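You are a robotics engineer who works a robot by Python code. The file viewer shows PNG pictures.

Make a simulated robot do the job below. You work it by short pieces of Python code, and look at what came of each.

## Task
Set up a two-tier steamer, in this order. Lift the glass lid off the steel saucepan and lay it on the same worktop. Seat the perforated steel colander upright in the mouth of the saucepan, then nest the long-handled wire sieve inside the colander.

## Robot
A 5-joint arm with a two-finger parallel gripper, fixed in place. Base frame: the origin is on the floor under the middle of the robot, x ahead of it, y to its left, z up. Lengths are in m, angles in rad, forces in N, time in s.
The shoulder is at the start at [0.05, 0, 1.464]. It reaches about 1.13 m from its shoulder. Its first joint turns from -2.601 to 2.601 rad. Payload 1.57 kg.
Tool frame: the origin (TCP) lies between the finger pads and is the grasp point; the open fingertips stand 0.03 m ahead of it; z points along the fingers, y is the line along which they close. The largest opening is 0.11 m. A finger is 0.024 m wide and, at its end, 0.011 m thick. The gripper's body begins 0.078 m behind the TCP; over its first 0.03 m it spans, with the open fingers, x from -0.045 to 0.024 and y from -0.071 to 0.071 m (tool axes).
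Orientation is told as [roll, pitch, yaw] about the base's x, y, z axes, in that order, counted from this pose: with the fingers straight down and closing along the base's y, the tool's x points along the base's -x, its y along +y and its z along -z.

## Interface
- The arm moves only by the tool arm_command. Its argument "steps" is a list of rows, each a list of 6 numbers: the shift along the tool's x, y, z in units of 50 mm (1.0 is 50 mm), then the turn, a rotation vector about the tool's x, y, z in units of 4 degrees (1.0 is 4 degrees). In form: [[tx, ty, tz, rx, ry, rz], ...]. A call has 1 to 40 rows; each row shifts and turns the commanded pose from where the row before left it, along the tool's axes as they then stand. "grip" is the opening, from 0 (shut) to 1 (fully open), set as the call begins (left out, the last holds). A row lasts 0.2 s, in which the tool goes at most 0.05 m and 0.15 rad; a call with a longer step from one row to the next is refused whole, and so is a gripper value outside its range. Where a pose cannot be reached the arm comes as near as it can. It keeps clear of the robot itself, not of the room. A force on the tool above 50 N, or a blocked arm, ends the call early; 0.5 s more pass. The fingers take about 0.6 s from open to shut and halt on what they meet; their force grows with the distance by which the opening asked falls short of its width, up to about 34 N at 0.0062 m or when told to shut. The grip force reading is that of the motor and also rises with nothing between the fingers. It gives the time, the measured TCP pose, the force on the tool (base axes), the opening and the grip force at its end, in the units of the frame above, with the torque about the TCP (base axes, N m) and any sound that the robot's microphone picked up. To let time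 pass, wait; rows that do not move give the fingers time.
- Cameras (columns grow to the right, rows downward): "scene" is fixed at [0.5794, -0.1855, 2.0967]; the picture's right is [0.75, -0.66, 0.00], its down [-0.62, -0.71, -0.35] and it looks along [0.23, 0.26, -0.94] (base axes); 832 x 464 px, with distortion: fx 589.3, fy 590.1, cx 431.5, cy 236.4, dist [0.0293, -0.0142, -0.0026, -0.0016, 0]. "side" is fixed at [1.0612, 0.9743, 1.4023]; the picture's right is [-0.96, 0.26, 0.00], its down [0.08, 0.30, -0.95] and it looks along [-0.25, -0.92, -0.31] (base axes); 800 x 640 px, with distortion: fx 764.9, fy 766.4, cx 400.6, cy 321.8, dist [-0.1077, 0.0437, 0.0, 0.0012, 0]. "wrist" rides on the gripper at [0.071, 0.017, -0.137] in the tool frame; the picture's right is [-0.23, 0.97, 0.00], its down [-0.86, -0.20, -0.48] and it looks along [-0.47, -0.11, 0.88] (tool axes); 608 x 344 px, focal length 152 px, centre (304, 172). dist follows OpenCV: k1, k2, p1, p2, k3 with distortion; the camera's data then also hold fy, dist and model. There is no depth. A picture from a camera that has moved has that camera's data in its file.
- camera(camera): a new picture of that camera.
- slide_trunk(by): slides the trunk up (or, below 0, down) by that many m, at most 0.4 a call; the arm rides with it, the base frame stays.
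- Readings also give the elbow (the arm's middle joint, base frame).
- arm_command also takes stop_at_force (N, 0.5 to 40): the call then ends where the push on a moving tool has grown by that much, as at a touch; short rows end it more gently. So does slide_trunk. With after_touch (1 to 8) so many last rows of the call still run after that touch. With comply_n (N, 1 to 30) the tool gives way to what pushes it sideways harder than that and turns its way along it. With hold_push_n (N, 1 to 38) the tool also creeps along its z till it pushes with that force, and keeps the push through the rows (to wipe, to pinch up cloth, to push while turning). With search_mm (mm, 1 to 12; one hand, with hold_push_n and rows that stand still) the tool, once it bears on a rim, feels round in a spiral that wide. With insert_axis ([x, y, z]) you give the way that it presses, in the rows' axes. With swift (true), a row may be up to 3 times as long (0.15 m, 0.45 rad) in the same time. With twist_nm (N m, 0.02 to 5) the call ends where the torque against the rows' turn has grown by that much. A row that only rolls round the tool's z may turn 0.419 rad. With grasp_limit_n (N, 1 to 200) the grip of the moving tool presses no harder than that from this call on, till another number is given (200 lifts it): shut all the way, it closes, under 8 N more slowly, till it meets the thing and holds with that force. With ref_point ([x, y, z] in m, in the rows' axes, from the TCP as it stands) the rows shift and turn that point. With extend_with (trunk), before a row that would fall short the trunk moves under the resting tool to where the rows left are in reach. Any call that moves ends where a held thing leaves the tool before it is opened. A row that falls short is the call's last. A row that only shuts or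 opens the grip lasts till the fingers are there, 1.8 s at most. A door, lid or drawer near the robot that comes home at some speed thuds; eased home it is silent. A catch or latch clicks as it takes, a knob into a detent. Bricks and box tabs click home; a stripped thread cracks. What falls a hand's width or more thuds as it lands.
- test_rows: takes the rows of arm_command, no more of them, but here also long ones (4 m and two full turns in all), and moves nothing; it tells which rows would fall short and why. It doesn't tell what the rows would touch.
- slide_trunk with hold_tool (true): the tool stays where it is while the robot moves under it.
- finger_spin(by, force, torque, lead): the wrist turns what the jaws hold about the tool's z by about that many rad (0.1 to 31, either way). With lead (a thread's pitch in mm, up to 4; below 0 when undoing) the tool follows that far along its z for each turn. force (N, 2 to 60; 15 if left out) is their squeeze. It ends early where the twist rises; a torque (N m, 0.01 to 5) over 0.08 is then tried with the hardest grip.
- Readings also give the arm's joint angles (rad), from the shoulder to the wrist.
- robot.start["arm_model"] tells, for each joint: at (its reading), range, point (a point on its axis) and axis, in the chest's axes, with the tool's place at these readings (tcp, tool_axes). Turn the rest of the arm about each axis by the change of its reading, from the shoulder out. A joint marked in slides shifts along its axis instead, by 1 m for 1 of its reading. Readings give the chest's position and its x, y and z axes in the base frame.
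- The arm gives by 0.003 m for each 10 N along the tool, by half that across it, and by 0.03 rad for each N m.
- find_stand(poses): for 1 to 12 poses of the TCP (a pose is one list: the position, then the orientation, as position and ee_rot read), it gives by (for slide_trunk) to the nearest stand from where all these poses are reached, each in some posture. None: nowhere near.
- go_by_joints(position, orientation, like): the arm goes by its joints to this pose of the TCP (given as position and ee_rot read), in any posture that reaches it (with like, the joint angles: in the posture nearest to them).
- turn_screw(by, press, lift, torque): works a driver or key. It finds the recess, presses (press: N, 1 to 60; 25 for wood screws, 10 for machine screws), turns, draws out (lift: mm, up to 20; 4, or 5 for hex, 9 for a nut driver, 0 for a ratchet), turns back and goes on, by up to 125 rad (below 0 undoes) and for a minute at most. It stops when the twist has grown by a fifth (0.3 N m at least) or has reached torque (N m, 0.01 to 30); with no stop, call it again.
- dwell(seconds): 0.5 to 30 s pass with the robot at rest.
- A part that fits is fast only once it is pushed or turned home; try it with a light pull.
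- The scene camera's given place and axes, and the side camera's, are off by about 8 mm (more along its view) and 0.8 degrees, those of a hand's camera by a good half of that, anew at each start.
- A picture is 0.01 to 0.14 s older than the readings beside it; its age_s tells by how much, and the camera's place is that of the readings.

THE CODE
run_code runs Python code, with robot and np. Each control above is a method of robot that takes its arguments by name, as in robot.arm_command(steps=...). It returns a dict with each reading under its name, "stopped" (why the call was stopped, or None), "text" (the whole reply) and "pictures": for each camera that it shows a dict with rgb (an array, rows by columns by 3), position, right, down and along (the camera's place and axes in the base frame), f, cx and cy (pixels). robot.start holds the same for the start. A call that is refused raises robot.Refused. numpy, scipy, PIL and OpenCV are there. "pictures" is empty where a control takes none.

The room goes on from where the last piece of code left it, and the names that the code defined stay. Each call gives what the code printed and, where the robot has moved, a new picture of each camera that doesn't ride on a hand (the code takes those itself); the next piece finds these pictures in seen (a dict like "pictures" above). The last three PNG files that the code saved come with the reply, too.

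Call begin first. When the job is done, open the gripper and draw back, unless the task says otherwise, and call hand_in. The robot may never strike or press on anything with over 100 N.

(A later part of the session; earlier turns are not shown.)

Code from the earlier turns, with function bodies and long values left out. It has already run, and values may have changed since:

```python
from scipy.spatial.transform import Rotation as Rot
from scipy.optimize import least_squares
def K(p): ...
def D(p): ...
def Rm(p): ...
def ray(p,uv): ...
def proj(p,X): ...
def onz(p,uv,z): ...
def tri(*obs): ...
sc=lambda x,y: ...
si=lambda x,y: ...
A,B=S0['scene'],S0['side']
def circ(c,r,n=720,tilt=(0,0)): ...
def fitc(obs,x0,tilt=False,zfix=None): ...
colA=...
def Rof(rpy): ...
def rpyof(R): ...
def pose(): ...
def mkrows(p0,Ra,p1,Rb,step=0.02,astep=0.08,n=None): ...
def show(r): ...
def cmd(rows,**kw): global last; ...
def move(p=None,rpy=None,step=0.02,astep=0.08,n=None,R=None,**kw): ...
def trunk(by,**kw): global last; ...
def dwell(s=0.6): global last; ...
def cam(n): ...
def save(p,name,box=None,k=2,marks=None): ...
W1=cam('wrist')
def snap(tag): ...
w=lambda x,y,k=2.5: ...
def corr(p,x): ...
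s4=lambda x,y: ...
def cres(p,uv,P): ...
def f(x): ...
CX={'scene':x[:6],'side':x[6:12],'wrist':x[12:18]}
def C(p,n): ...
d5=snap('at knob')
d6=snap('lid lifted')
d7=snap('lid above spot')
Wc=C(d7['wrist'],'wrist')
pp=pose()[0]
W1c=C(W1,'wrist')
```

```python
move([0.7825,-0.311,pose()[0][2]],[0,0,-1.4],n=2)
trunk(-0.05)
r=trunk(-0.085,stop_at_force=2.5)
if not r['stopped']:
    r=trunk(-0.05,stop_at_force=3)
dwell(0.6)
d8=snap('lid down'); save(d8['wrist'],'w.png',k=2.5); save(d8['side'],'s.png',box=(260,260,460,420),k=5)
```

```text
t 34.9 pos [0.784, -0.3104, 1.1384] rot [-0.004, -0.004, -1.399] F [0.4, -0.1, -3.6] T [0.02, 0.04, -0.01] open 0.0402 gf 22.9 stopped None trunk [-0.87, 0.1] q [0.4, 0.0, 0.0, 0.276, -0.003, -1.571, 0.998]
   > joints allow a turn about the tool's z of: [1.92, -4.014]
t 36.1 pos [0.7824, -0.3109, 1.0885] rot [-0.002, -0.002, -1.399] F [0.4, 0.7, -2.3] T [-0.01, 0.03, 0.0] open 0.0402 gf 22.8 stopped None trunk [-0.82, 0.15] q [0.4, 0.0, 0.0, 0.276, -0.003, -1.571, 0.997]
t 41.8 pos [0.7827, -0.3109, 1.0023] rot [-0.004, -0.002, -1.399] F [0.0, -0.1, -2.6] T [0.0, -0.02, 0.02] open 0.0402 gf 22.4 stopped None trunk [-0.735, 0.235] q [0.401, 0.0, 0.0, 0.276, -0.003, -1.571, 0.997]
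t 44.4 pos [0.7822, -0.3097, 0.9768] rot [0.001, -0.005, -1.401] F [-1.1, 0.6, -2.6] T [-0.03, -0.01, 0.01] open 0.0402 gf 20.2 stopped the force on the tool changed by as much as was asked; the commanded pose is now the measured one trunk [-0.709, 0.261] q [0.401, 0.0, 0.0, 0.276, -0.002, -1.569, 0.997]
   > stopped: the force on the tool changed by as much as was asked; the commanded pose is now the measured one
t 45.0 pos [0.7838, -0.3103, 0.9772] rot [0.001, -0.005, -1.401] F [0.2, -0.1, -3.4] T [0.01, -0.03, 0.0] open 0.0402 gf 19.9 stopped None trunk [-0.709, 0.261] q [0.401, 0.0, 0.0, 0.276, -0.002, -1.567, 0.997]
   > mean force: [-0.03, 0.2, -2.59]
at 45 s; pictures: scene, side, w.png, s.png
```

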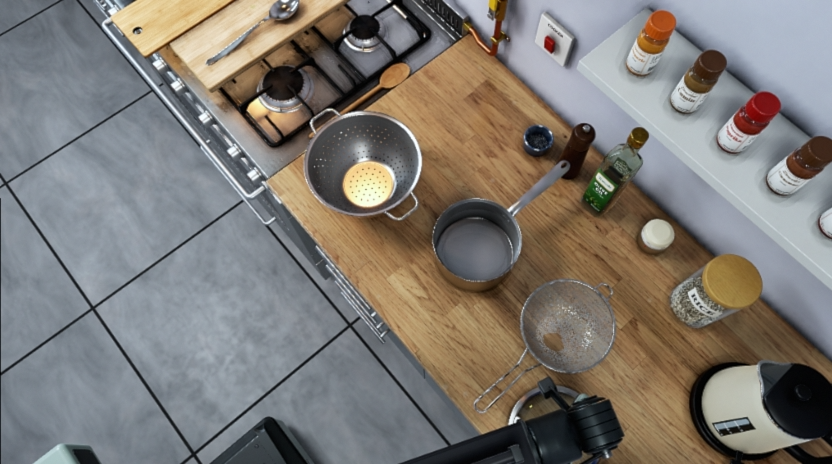

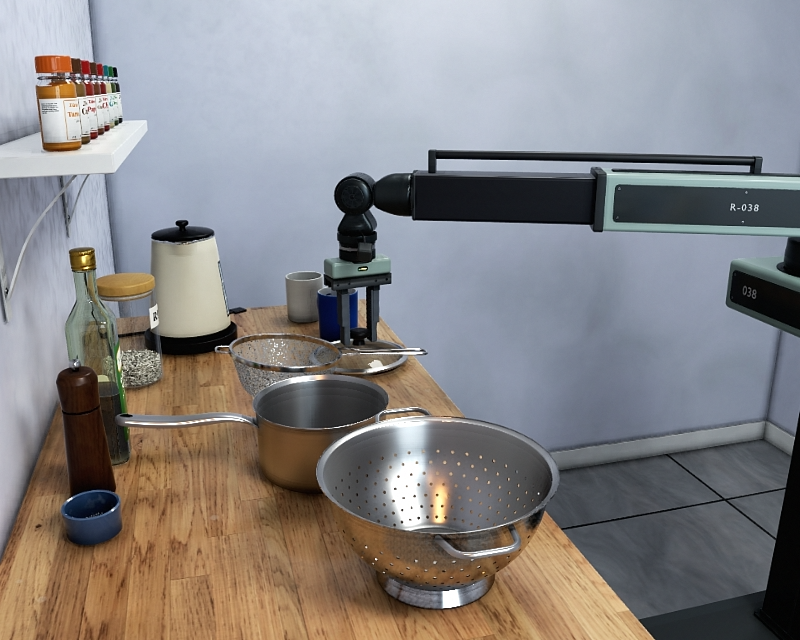

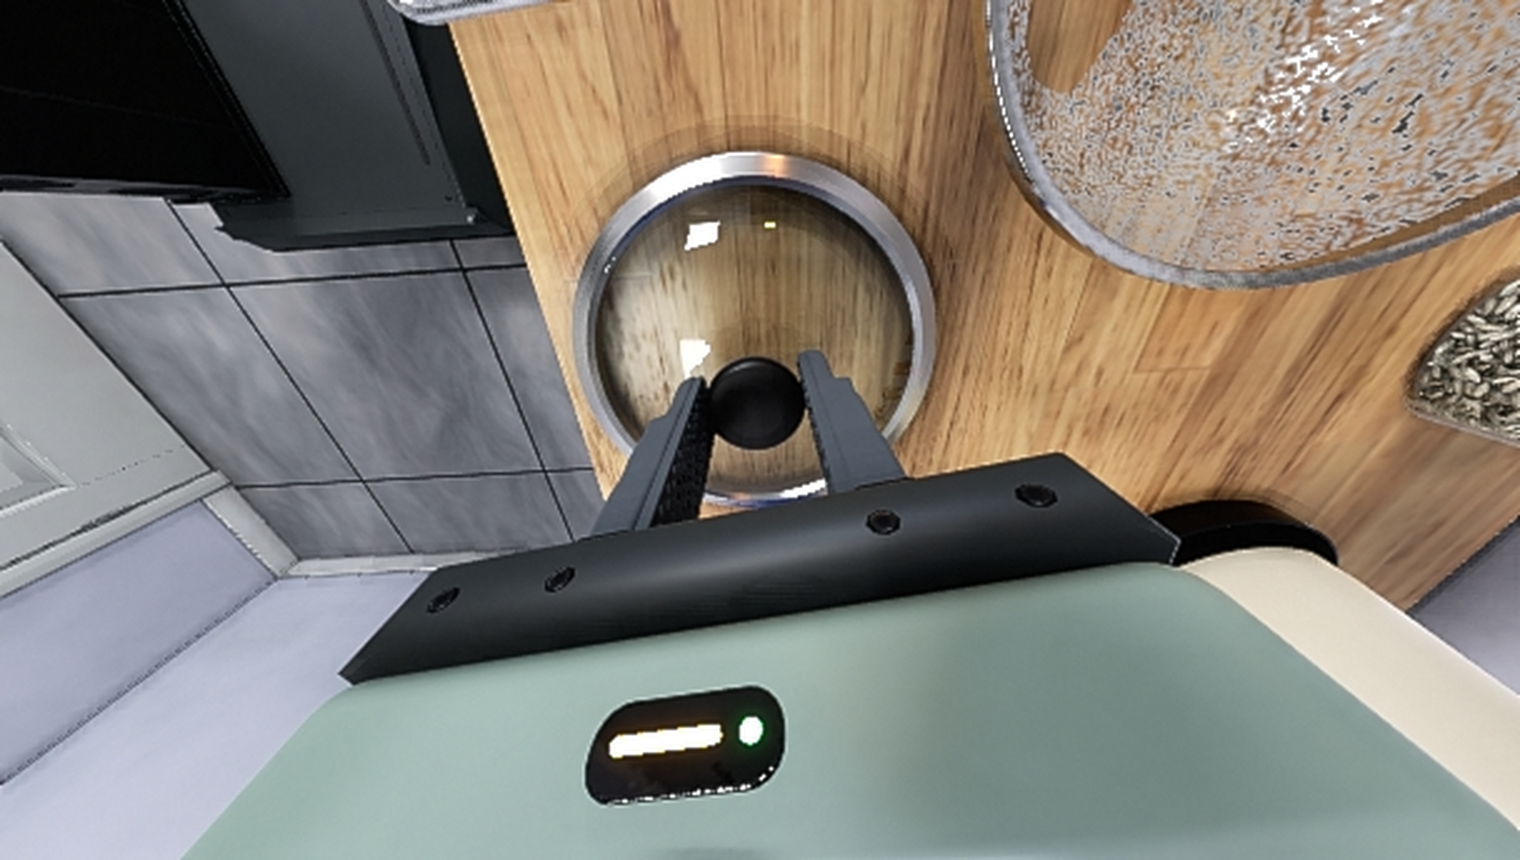

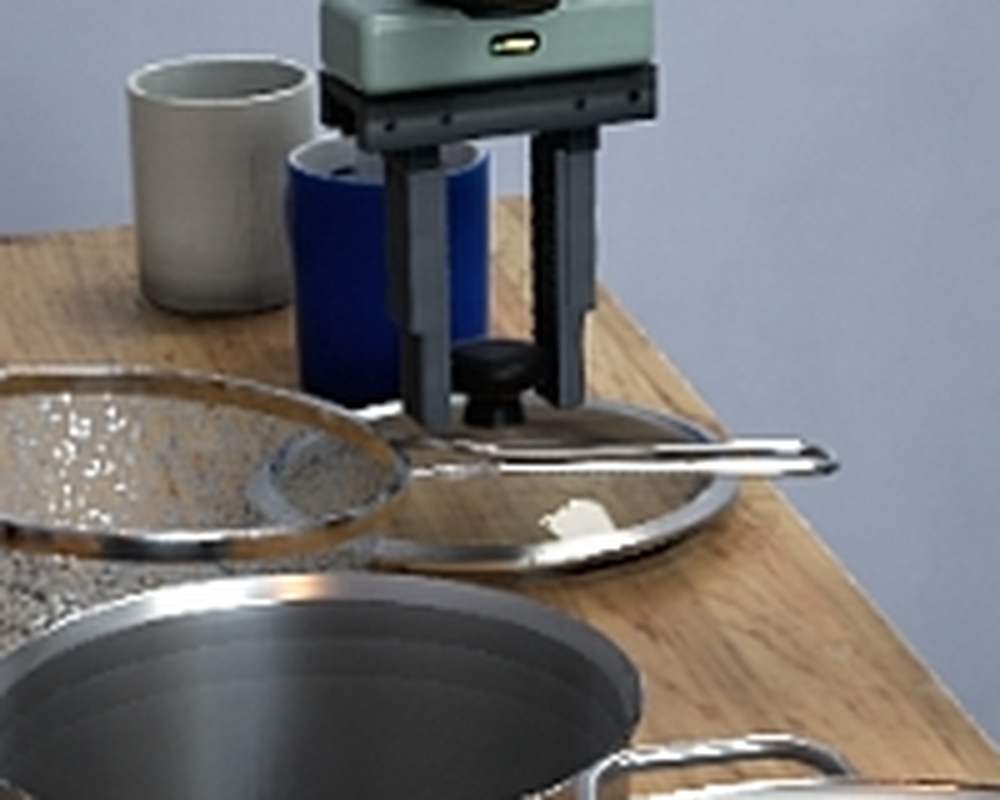

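```python
import re
def mf(r):
    m=re.search(r'mean force: \[(.*?)\]',r['text']); return np.array([float(v) for v in m.group(1).split(',')])
for i in range(6):
    trunk(-0.0012); F=mf(dwell(0.5))
    if F[2]>-1.0: break
if F[2]>-1.0:
    cmd([[0]*6]*4,grip=0.62)
    trunk(0.03,stop_at_force=4)
    trunk(0.17)
d9=snap('lid released'); save(d9['wrist'],'w.png',k=2.5)
```

```text
t 45.6 pos [0.7838, -0.3109, 0.9746] rot [0.003, -0.005, -1.401] F [0.4, -0.3, -2.6] T [0.0, -0.03, -0.02] open 0.0402 gf 20.3 stopped None trunk [-0.708, 0.262] q [0.401, 0.0, 0.0, 0.276, -0.002, -1.566, 0.997]
t 46.1 pos [0.7838, -0.3109, 0.9746] rot [0.001, -0.005, -1.401] F [0.3, 0.0, -2.9] T [0.01, 0.05, 0.0] open 0.0402 gf 19.6 stopped None trunk [-0.708, 0.262] q [0.401, 0.0, 0.0, 0.276, -0.002, -1.567, 0.997]
   > mean force: [-0.17, 0.09, -2.57]
t 46.6 pos [0.7824, -0.3105, 0.9748] rot [0.006, -0.004, -1.395] F [-0.5, -0.6, 8.1] T [0.06, -0.39, -0.03] open 0.0402 gf 20.5 stopped None trunk [-0.707, 0.263] q [0.401, 0.0, 0.0, 0.274, 0.0, -1.564, 0.998]
t 47.1 pos [0.7824, -0.3105, 0.9748] rot [0.006, -0.004, -1.395] F [0.5, 0.4, 9.3] T [-0.03, -0.22, -0.02] open 0.0402 gf 20.1 stopped None trunk [-0.707, 0.263] q [0.401, 0.0, 0.0, 0.274, 0.0, -1.564, 0.998]
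   > mean force: [0.63, -0.45, 8.74]
t 48.9 pos [0.783, -0.3112, 0.973] rot [0.006, -0.004, -1.395] F [-0.5, 0.4, 0.4] T [0.02, 0.02, 0.0] open 0.0681 gf 0.1 stopped None trunk [-0.707, 0.263] q [0.401, 0.0, 0.0, 0.274, 0.0, -1.562, 0.998]
   > mean force: [-0.07, 0.33, 2.8]
   > joints allow a turn about the tool's z of: [1.92, -4.014]
t 51.3 pos [0.783, -0.3106, 1.004] rot [0.006, -0.004, -1.395] F [0.2, 0.4, -0.5] T [0.02, 0.04, 0.0] open 0.0681 gf 0.0 stopped None trunk [-0.737, 0.233] q [0.4, 0.0, 0.0, 0.274, 0.0, -1.562, 0.998]
t 53.8 pos [0.7828, -0.3107, 1.1742] rot [0.006, -0.004, -1.395] F [0.6, 0.3, 0.2] T [0.01, -0.01, 0.02] open 0.0681 gf 0.1 stopped None trunk [-0.907, 0.063] q [0.4, 0.0, 0.0, 0.274, 0.0, -1.562, 0.998]
at 54 s; pictures: scene, side, w.png
```

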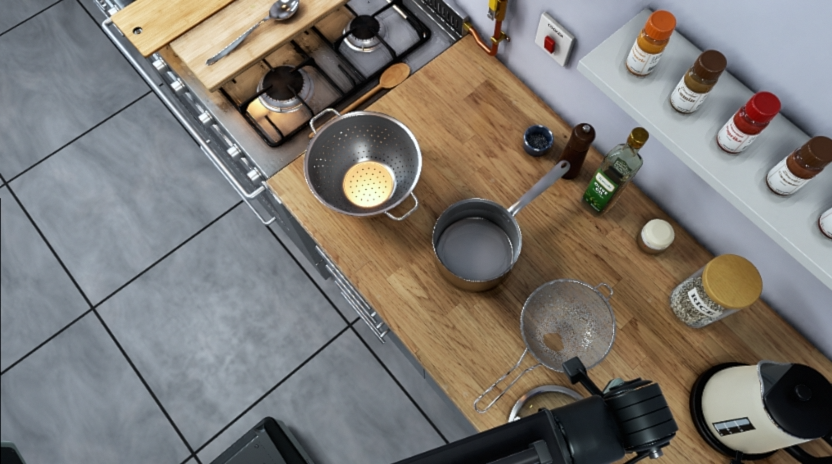

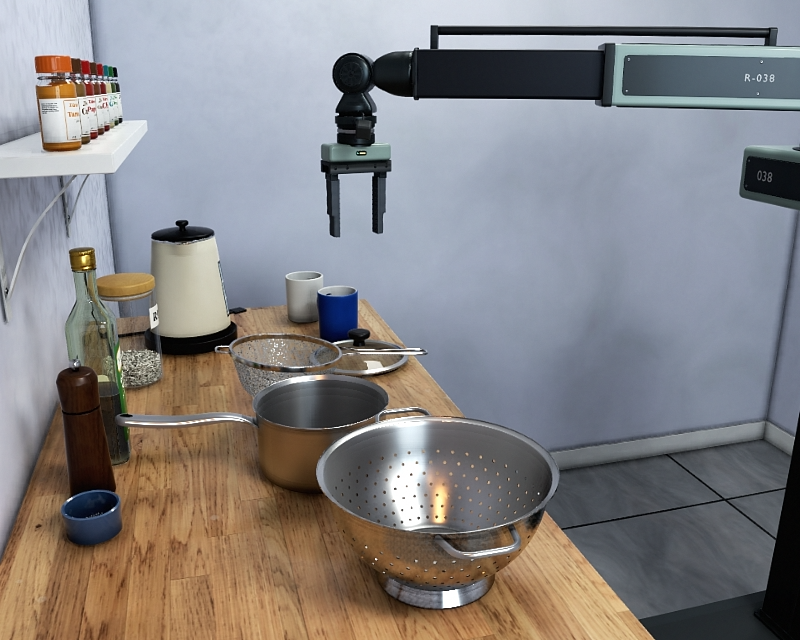

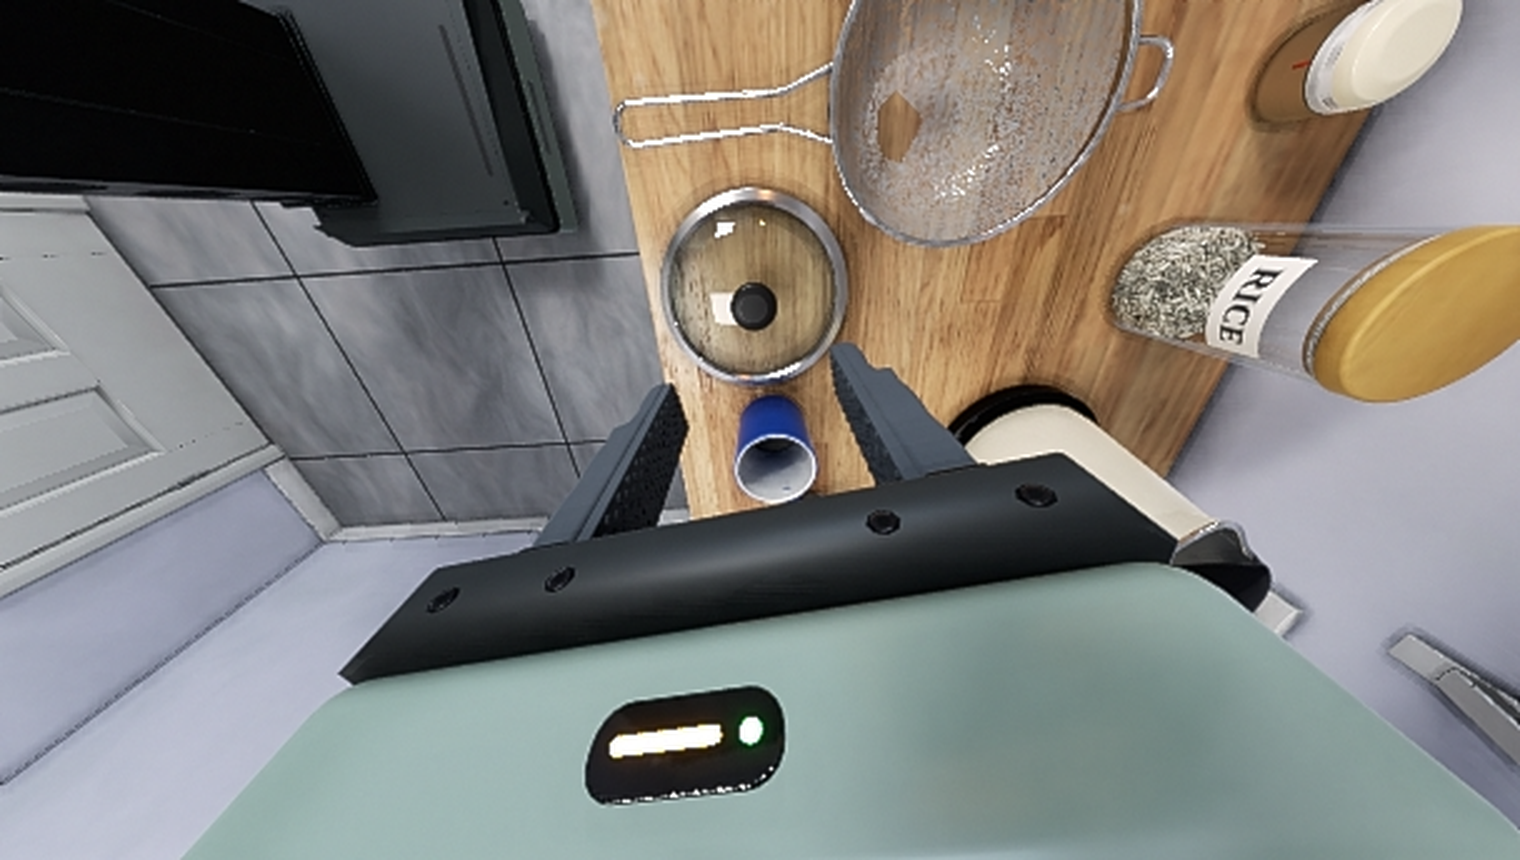

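```python
move([0.843,0.327,1.174],[0,0,-1.57],step=0.03); dwell(0.5)
d10=snap('over colander')
save(C(d10['wrist'],'wrist'),'w.png',k=2.5,marks=[(circ([0.8429,0.3271,1.0349],0.1191,60),'red')])
Bc=C(B,'side'); Ac=C(A,'scene')
save(Bc,'s.png',box=(300,400,580,620),k=5.5,marks=[(circ([0.8429,0.3271,1.0349],0.1191,60),'red')])
```

```text
t 58.7 pos [0.8454, 0.328, 1.1736] rot [-0.002, 0.001, -1.574] F [-0.9, 0.4, -0.4] T [0.01, -0.01, 0.03] open 0.0681 gf 0.0 stopped None trunk [-0.907, 0.063] q [-0.391, 0.0, 0.0, 0.34, 0.0, -1.571, 1.965]
   > joints allow a turn about the tool's z of: [1.047, -4.887]
t 59.2 pos [0.8451, 0.3275, 1.1738] rot [-0.001, 0.003, -1.575] F [0.6, 1.0, 0.9] T [0.0, 0.02, -0.01] open 0.0681 gf 0.0 stopped None trunk [-0.907, 0.063] q [-0.389, 0.0, 0.0, 0.339, 0.003, -1.569, 1.963]
   > mean force: [0.15, -0.07, -0.37]
at 59 s; pictures: scene, side, w.png, s.png
```

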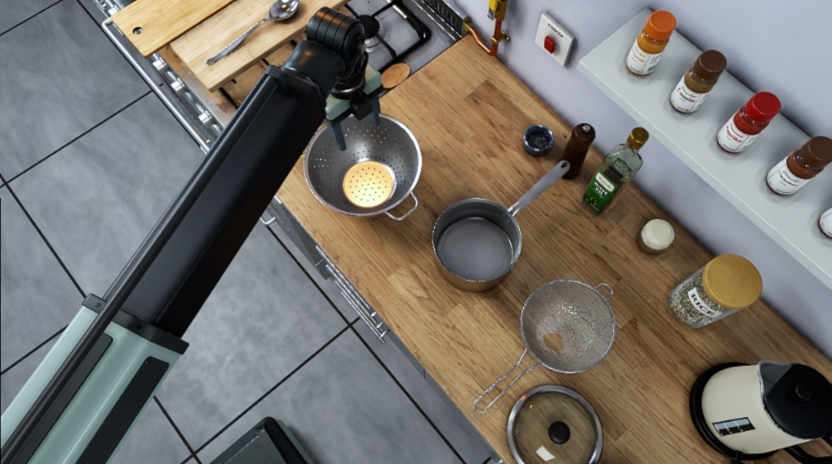

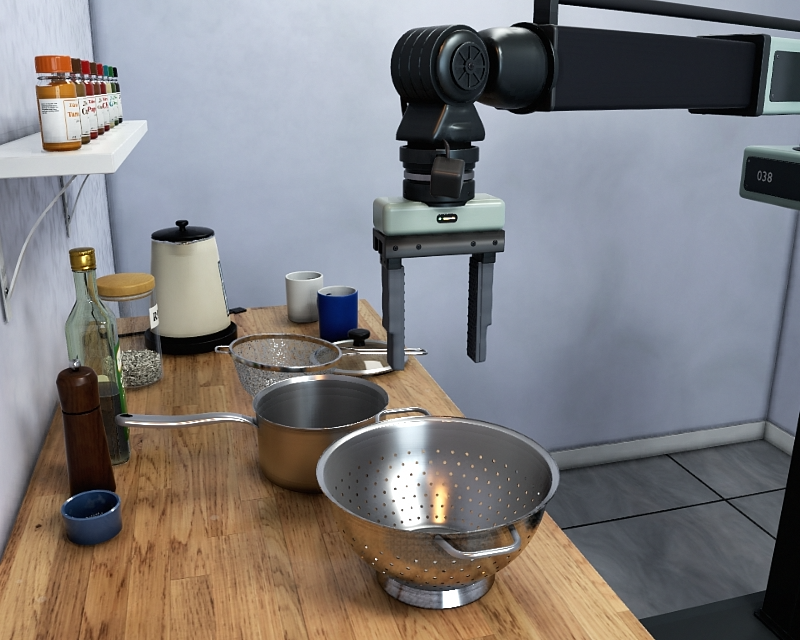

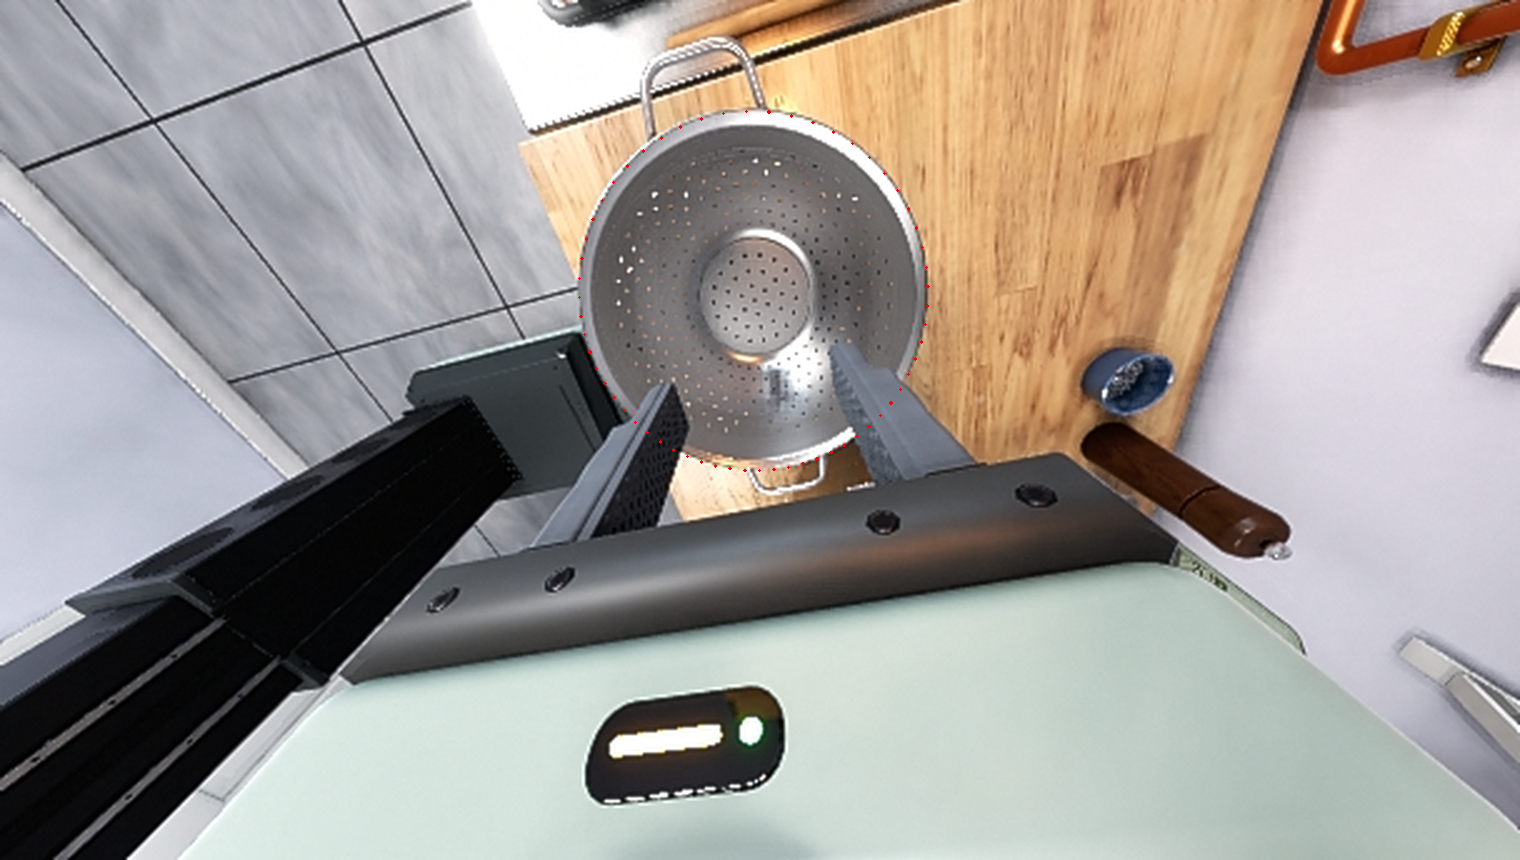

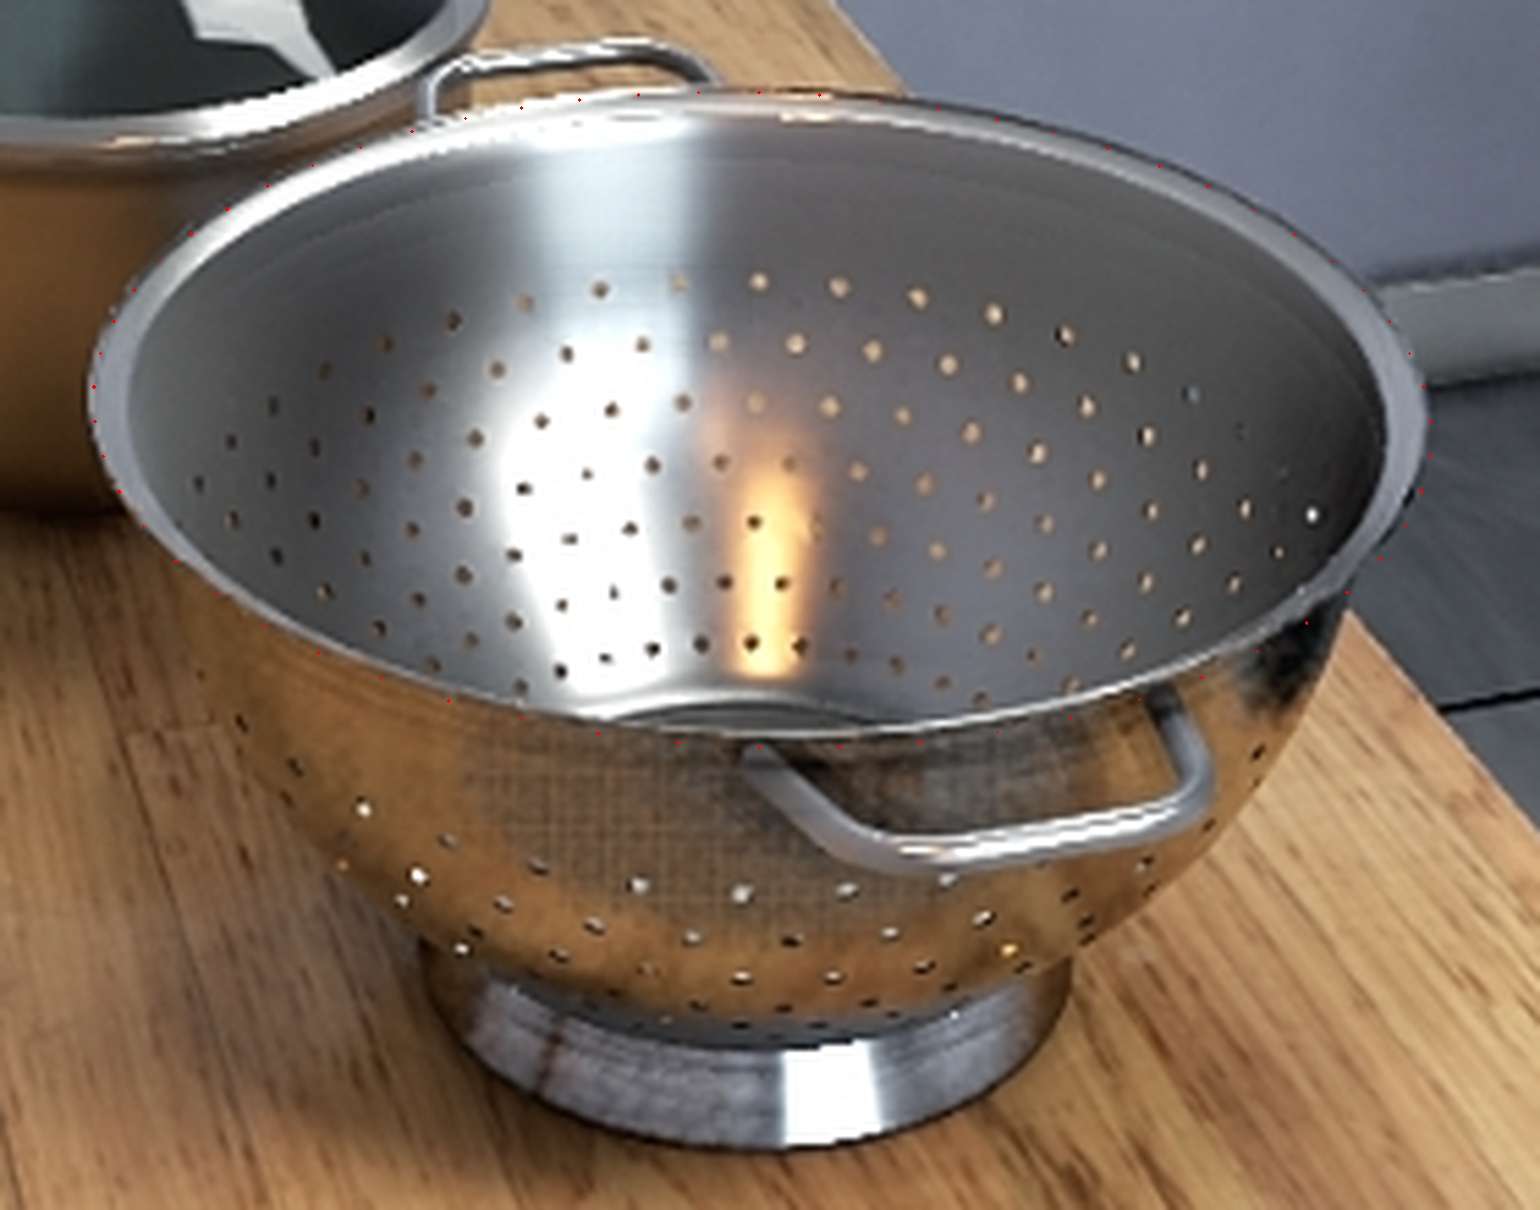

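```python
s5=lambda x,y:(300+(x+.5)/5.5-.5,400+(y+.5)/5.5-.5)
rings=[[(200,483),(231,440),(273,405),(325,371),(386,344),(453,320),(525,302),(600,289),(679,283),(759,282),(839,287),(918,298),(994,314),(1065,335),(1133,362),(1193,394),(1243,431),(1284,471),(1312,514),(364,807),(448,840),(540,866),(640,886),(742,894),(847,890),(948,880)],
[(232,520),(271,480),(315,447),(370,415),(429,389),(497,369),(567,353),(643,344),(718,342),(796,344),(873,351),(948,364),(1020,382),(1087,406),(1148,436),(1202,470),(1246,509),(1278,552),(418,875),(504,904),(594,925),(692,938),(792,941),(891,933),(983,917)],
[(277,556),(314,521),(362,489),(415,461),(475,438),(542,421),(612,409),(683,403),(756,402),(830,406),(903,415),(971,432),(1038,453),(1099,480),(1152,510),(1198,545),(1234,583),(560,955),(742,977),(834,976),(923,967),(1009,949)],
[(325,592),(366,557),(412,529),(465,508),(524,488),(587,474),(653,465),(721,462),(789,463),(858,471),(924,484),(986,500),(1046,523),(1100,550),(1146,581),(1183,617)],
[(380,627),(419,599),(463,575),(514,555),(570,539),(630,528),(692,523),(755,522),(879,536),(937,550),(993,569),(1045,592),(1091,619),(1128,650)],
[(432,665),(471,640),(514,622),(562,604),(614,593),(668,585),(725,582),(782,583),(892,599),(943,615),(992,635),(1033,656),(1071,686)],
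[(520,686),(560,670),(605,658),(653,649),(702,644),(751,643),(800,646),(850,655),(897,665),(942,682),(981,698)],
[(128,400),(200,275),(400,170),(760,122),(1100,175),(1330,305),(1385,430),(1350,530),(190,535)],
[(88,400),(190,230),(400,132),(760,86),(1100,142),(1365,290),(1428,420),(1400,520),(160,540)],
[(420,960),(470,1050),(600,1125),(760,1152),(900,1130),(1030,1060),(1075,975)]]
cc=np.array([0.8429,0.3271])
for rg in rings:
    uv=np.array([s5(*q) for q in rg])
    r=least_squares(lambda x:cres(Bc,uv,circ([*cc,x[1]],x[0],360)),[0.09,0.98],x_scale=0.01)
    print(r.x,np.sqrt((r.fun**2).mean()))
Wc=C(d10['wrist'],'wrist')
uvw=np.array([w(*q) for q in [(579,290),(610,185),(690,120),(760,109),(860,148),(915,225),(928,290),(912,368),(760,468),(610,395)]])
print(fitc([(Wc,uvw),(Bc,np.array([s5(*q) for q in rings[8]])),(Ac,colA)],[.843,.327,1.035,.119]))
```

```text
[0.1055 0.9984] 0.25890019218903987
[0.1018 0.9868] 0.3159362962715319
[0.0964 0.9756] 0.21642334403879057
[0.0902 0.965 ] 0.175810883362534
[0.0822 0.9556] 0.14026922903432393
[0.0737 0.9468] 0.18460163030910845
[0.0671 0.9364] 0.15486320218424987
[0.1116 1.0326] 0.8191647940167681
[0.119 1.036] 0.4808236705462549
[-117977.2641  -90369.052 ] 13.353872626976473
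(array([0.8431, 0.3272, 1.0358, 0.1189]), np.float64(0.7933725974454736))
at 59 s; pictures: none, as the robot has not moved
```

```python
LW=0.238
def rows2(xy,Rb,step=0.02,astep=0.08,n=None):
    p0,Ra=pose(); zw=p0[2]-LW*Ra[2,2]
    rv=Rot.from_matrix(Ra.T@Rb).as_rotvec(); d=np.array(xy[:2])-p0[:2]
    if n is None: n=int(max(1,np.ceil(np.linalg.norm(d)/step),np.ceil(np.linalg.norm(rv)/astep)))
    rows=[];R=Ra.copy();p=p0.copy()
    for i in range(n):
        Rn=R@Rot.from_rotvec(rv/n).as_matrix()
        pn=np.r_[p0[:2]+d*(i+1)/n, zw+LW*Rn[2,2]]
        rows.append([float(v) for v in list(R.T@(pn-p)/0.05)+list(rv/n/np.radians(4))])
        R,p=Rn,pn
    return rows
def move2(xy,Rb=None,step=0.02,astep=0.08,n=None,**kw):
    if Rb is None: Rb=pose()[1]
    return cmd(rows2(xy,Rb,step,astep,n),**kw)
def Rcol(t): return Rot.from_euler('y',-np.radians(t)).as_matrix()@Rof([0,0,-np.pi/2])
Rg=Rcol(17)
print(robot.test_rows(steps=rows2([0.7321,0.3272],Rg))['text'])
move2([0.7321,0.3272],Rg,astep=0.05,grip=0.55)
trunk(1.085-pose()[0][2])
dwell(0.5)
print(Rot.from_matrix(Rg.T@pose()[1]).as_rotvec())
d11=snap('above col rim'); save(d11['wrist'],'w.png',k=2.5)
```

```text
every row is in reach
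t 60.8 pos [0.7326, 0.3253, 1.1844] rot [0.297, -0.003, -1.57] F [0.1, 0.0, 0.0] T [0.01, -0.04, 0.02] open 0.0603 gf 0.1 stopped None trunk [-0.907, 0.063] q [-0.49, 0.0, 0.0, 0.173, -0.145, -1.309, 2.079]
   > joints allow a turn about the tool's z of: [0.873, -5.061]
t 62.5 pos [0.7318, 0.3254, 1.0843] rot [0.299, -0.001, -1.57] F [-1.0, 0.6, 0.0] T [-0.02, 0.01, -0.01] open 0.0603 gf 0.0 stopped None trunk [-0.808, 0.162] q [-0.49, 0.0, 0.0, 0.175, -0.145, -1.311, 2.079]
t 63.0 pos [0.7318, 0.3254, 1.0842] rot [0.299, -0.001, -1.57] F [0.4, 0.6, 0.0] T [-0.02, 0.03, 0.01] open 0.0603 gf 0.0 stopped None trunk [-0.808, 0.162] q [-0.49, 0.0, 0.0, 0.175, -0.145, -1.311, 2.079]
   > mean force: [-0.1, -0.19, -0.2]
[-0.0023 -0.0007 -0.0011]
at 63 s; pictures: scene, side, w.png
```

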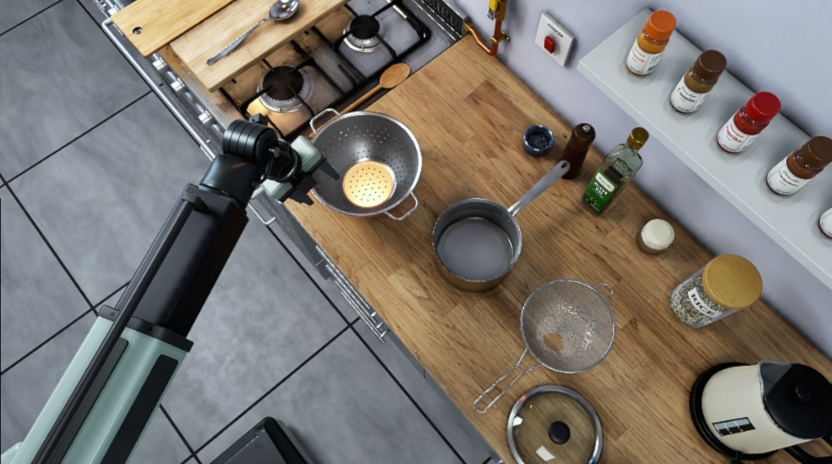

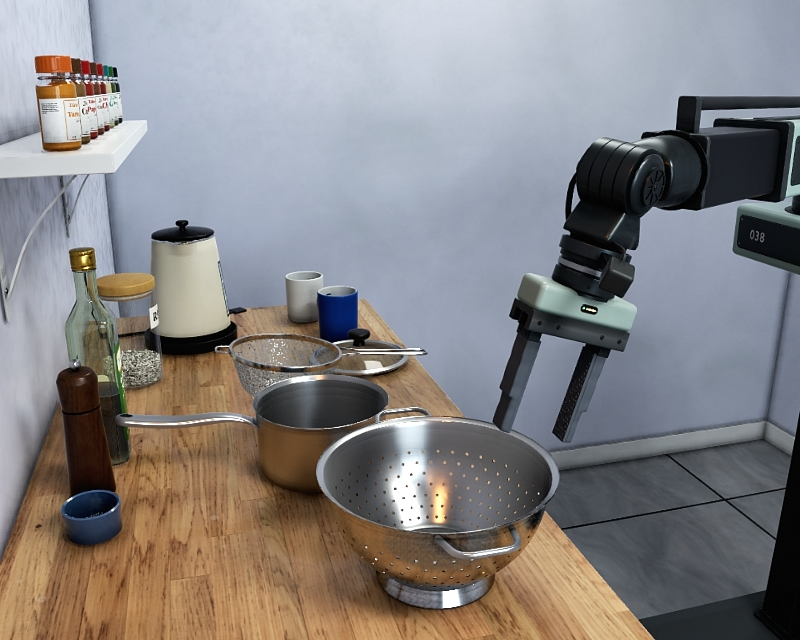

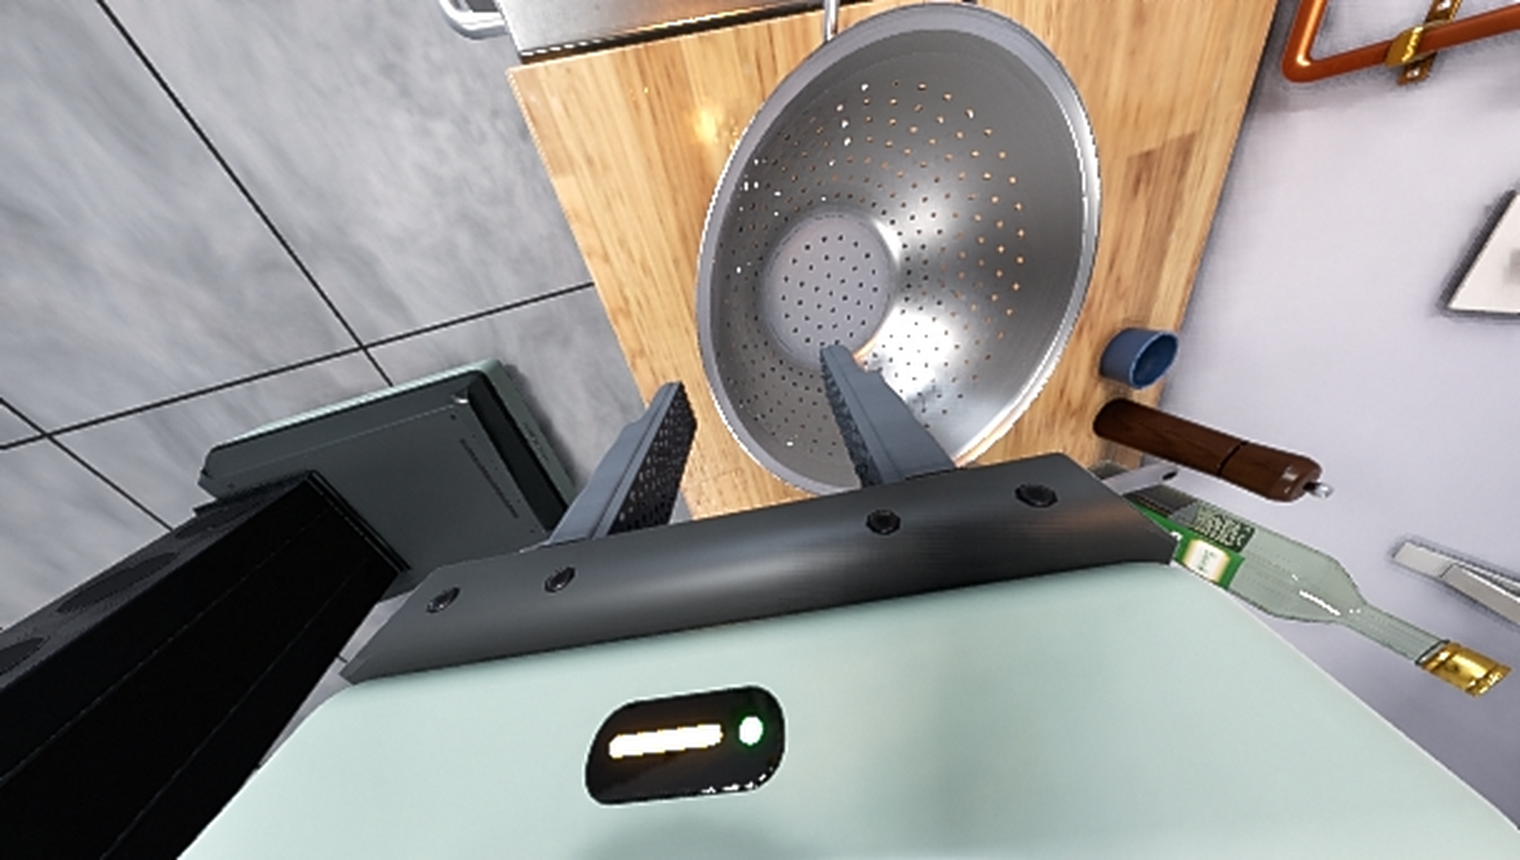

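```python
move2([0.7321,0.3272],Rg,n=2)
trunk(1.021-pose()[0][2],stop_at_force=2.5)
dwell(0.5)
d12=snap('at col rim')
p,R=pose()
line=np.array([p+R[:,2]*s for s in np.linspace(-0.06,0.03,19)])
save(C(d12['wrist'],'wrist'),'w.png',box=(200,60,420,240),k=6,marks=[(circ([0.8431,0.3272,1.0355],0.1189,120),'red'),(line,'lime')])
save(C(d12['side'],'side'),'s.png',box=(420,340,660,580),k=4.5,marks=[(line,'lime')])
```

```text
t 63.4 pos [0.7327, 0.3274, 1.0852] rot [0.299, -0.001, -1.57] F [-0.1, -0.4, -0.3] T [-0.01, 0.0, 0.02] open 0.0603 gf 0.1 stopped None trunk [-0.808, 0.162] q [-0.492, 0.0, 0.0, 0.175, -0.145, -1.311, 2.08]
   > joints allow a turn about the tool's z of: [0.873, -5.061]
t 67.9 pos [0.732, 0.3293, 1.0206] rot [0.299, -0.001, -1.57] F [-0.2, 0.4, 0.4] T [-0.01, -0.01, 0.01] open 0.0603 gf 0.1 stopped None trunk [-0.744, 0.226] q [-0.492, 0.0, 0.0, 0.176, -0.145, -1.311, 2.082]
t 68.4 pos [0.732, 0.3293, 1.0206] rot [0.299, -0.001, -1.57] F [-0.2, 0.7, -0.4] T [-0.02, -0.01, 0.02] open 0.0603 gf 0.0 stopped None trunk [-0.744, 0.226] q [-0.492, 0.0, 0.0, 0.176, -0.145, -1.311, 2.082]
   > mean force: [-0.02, -0.2, -0.13]
at 68 s; pictures: scene, side, w.png, s.png
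```

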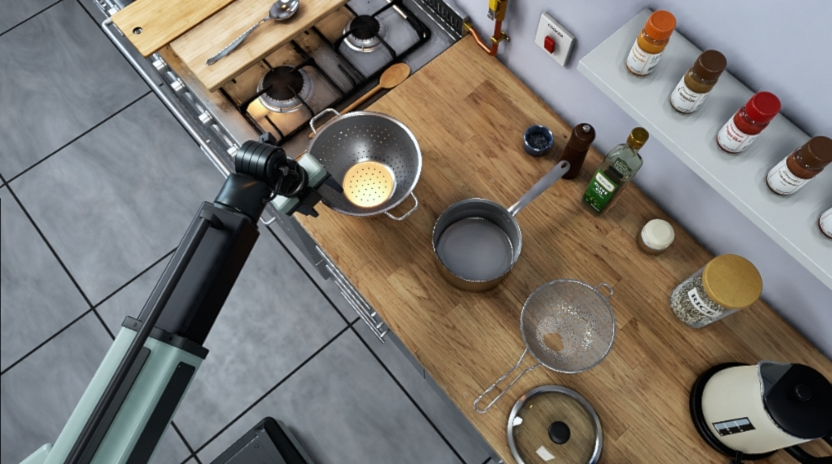

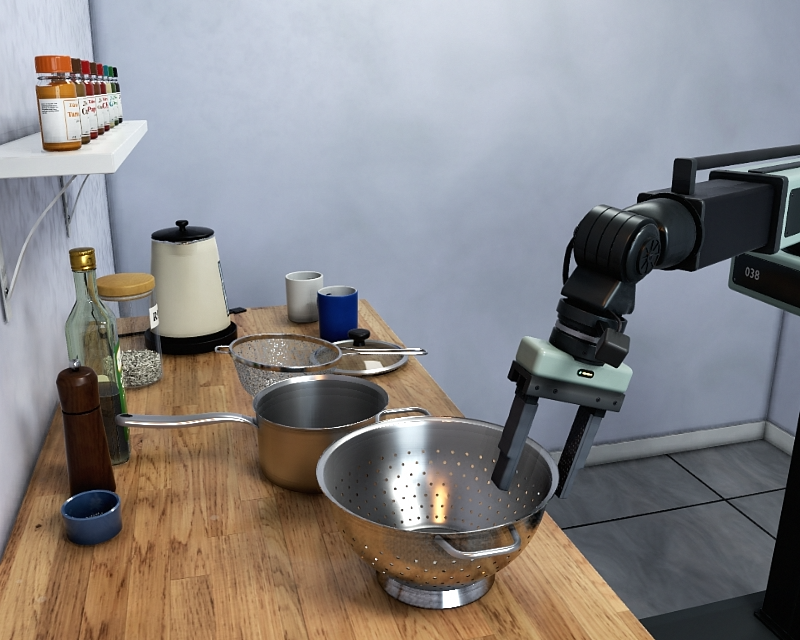

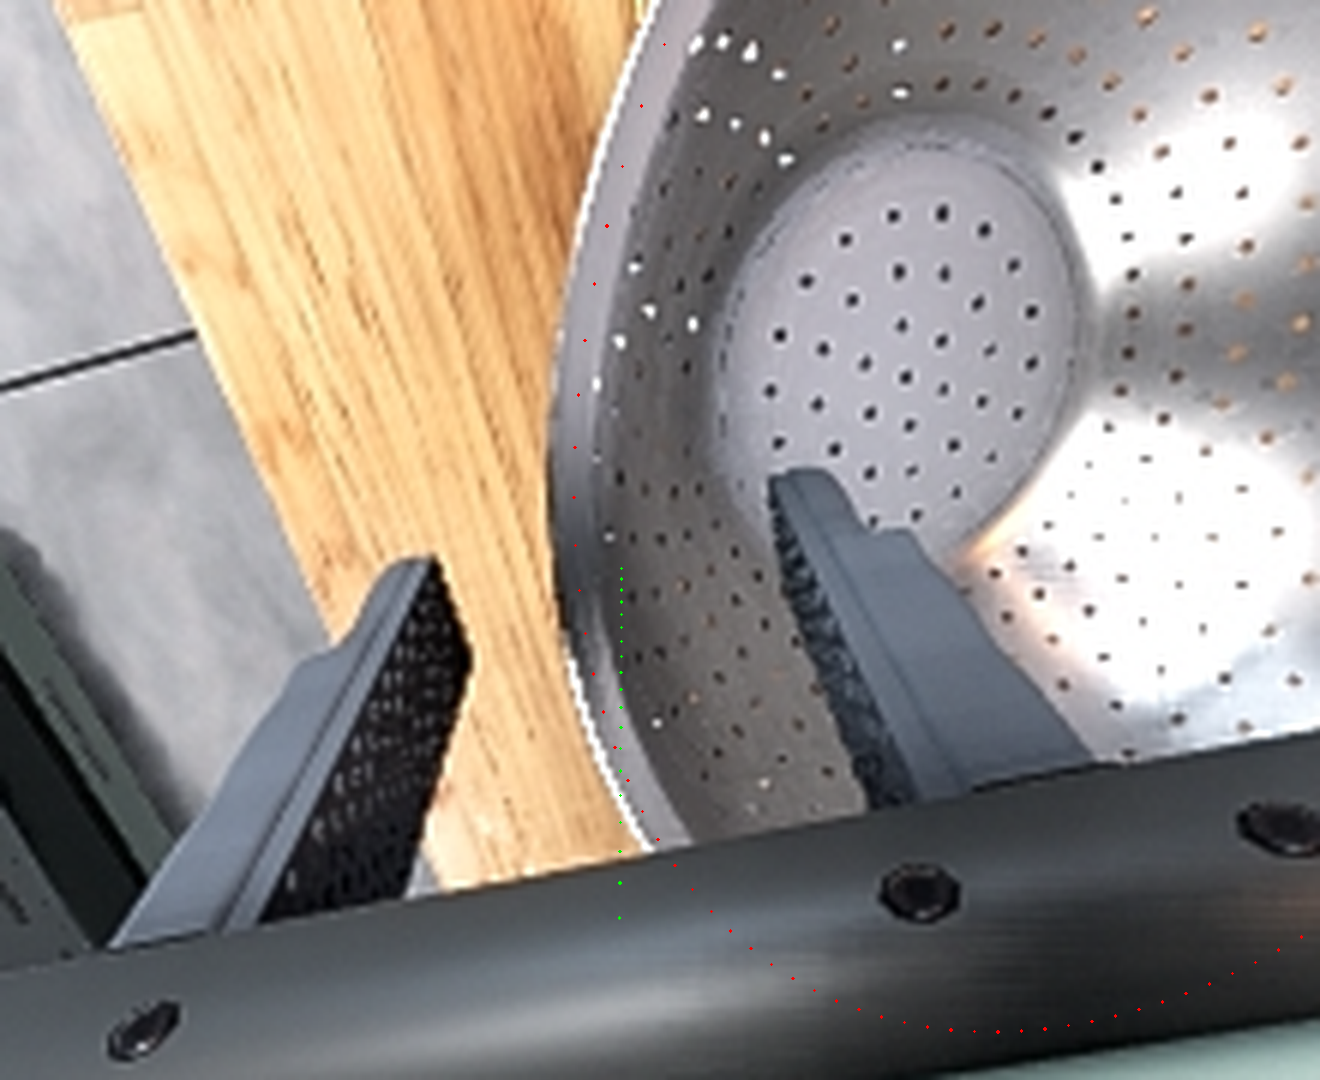

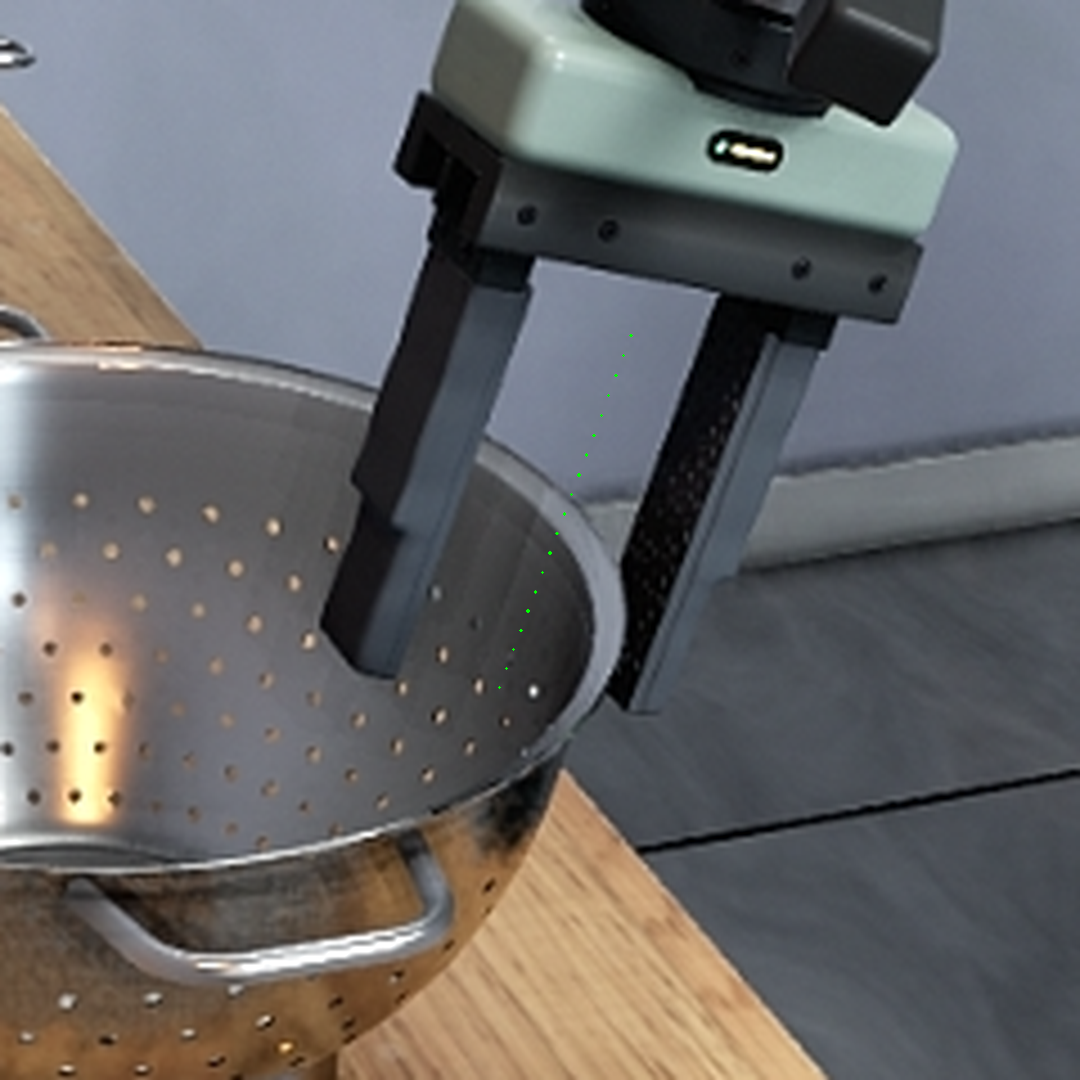

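```python
move2([0.7302,0.3272],Rg,n=2,grip=0.3)
cmd([[0]*6]*5,grip=0.0,grasp_limit_n=200)
dwell(0.5)
d13=snap('col gripped')
trunk(0.02,stop_at_force=12)
dwell(0.8)
d14=snap('col lifted 2cm')
save(C(d13['side'],'side'),'s0.png',box=(300,340,660,620),k=3.5)
save(C(d14['side'],'side'),'s.png',box=(300,340,660,620),k=3.5,marks=[(circ([0.8431,0.3272,1.0555],0.1189,90),'red')])
save(d14['wrist'],'w.png',k=2.5)
```

```text
t 69.8 pos [0.7313, 0.3242, 1.0194] rot [0.291, 0.003, -1.572] F [-0.6, -0.1, -0.3] T [0.0, -0.04, 0.01] open 0.0479 gf 0.0 stopped None trunk [-0.744, 0.226] q [-0.489, 0.0, 0.0, 0.175, -0.14, -1.312, 2.077]
   > joints allow a turn about the tool's z of: [0.873, -5.061]
t 71.5 pos [0.7316, 0.3241, 1.0197] rot [0.299, 0.002, -1.573] F [1.5, -0.8, 2.3] T [0.07, -0.13, -0.04] open 0.0065 gf 34.0 stopped None trunk [-0.744, 0.226] q [-0.489, 0.0, 0.0, 0.173, -0.14, -1.309, 2.079]
   > mean force: [1.53, -0.03, 1.87]
   > joints allow a turn about the tool's z of: [0.873, -5.061]
t 72.0 pos [0.7316, 0.3241, 1.0197] rot [0.299, 0.002, -1.573] F [2.1, -0.4, 2.9] T [0.05, -0.13, -0.06] open 0.0065 gf 34.3 stopped None trunk [-0.744, 0.226] q [-0.489, 0.0, 0.0, 0.173, -0.14, -1.309, 2.079]
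   > mean force: [1.65, -0.53, 2.41]
t 73.8 pos [0.7307, 0.3263, 1.0412] rot [0.289, -0.006, -1.572] F [0.6, 0.3, -2.8] T [-0.02, 0.39, 0.0] open 0.0065 gf 33.8 stopped None trunk [-0.764, 0.206] q [-0.49, 0.0, 0.0, 0.175, -0.143, -1.319, 2.079]
t 74.6 pos [0.7308, 0.3263, 1.041] rot [0.287, -0.004, -1.571] F [0.0, 0.0, -3.2] T [-0.01, 0.37, -0.01] open 0.0065 gf 34.4 stopped None trunk [-0.764, 0.206] q [-0.49, 0.0, 0.0, 0.175, -0.141, -1.319, 2.077]
   > mean force: [0.05, -0.3, -3.68]
at 75 s; pictures: scene, side, s0.png, s.png, w.png
```

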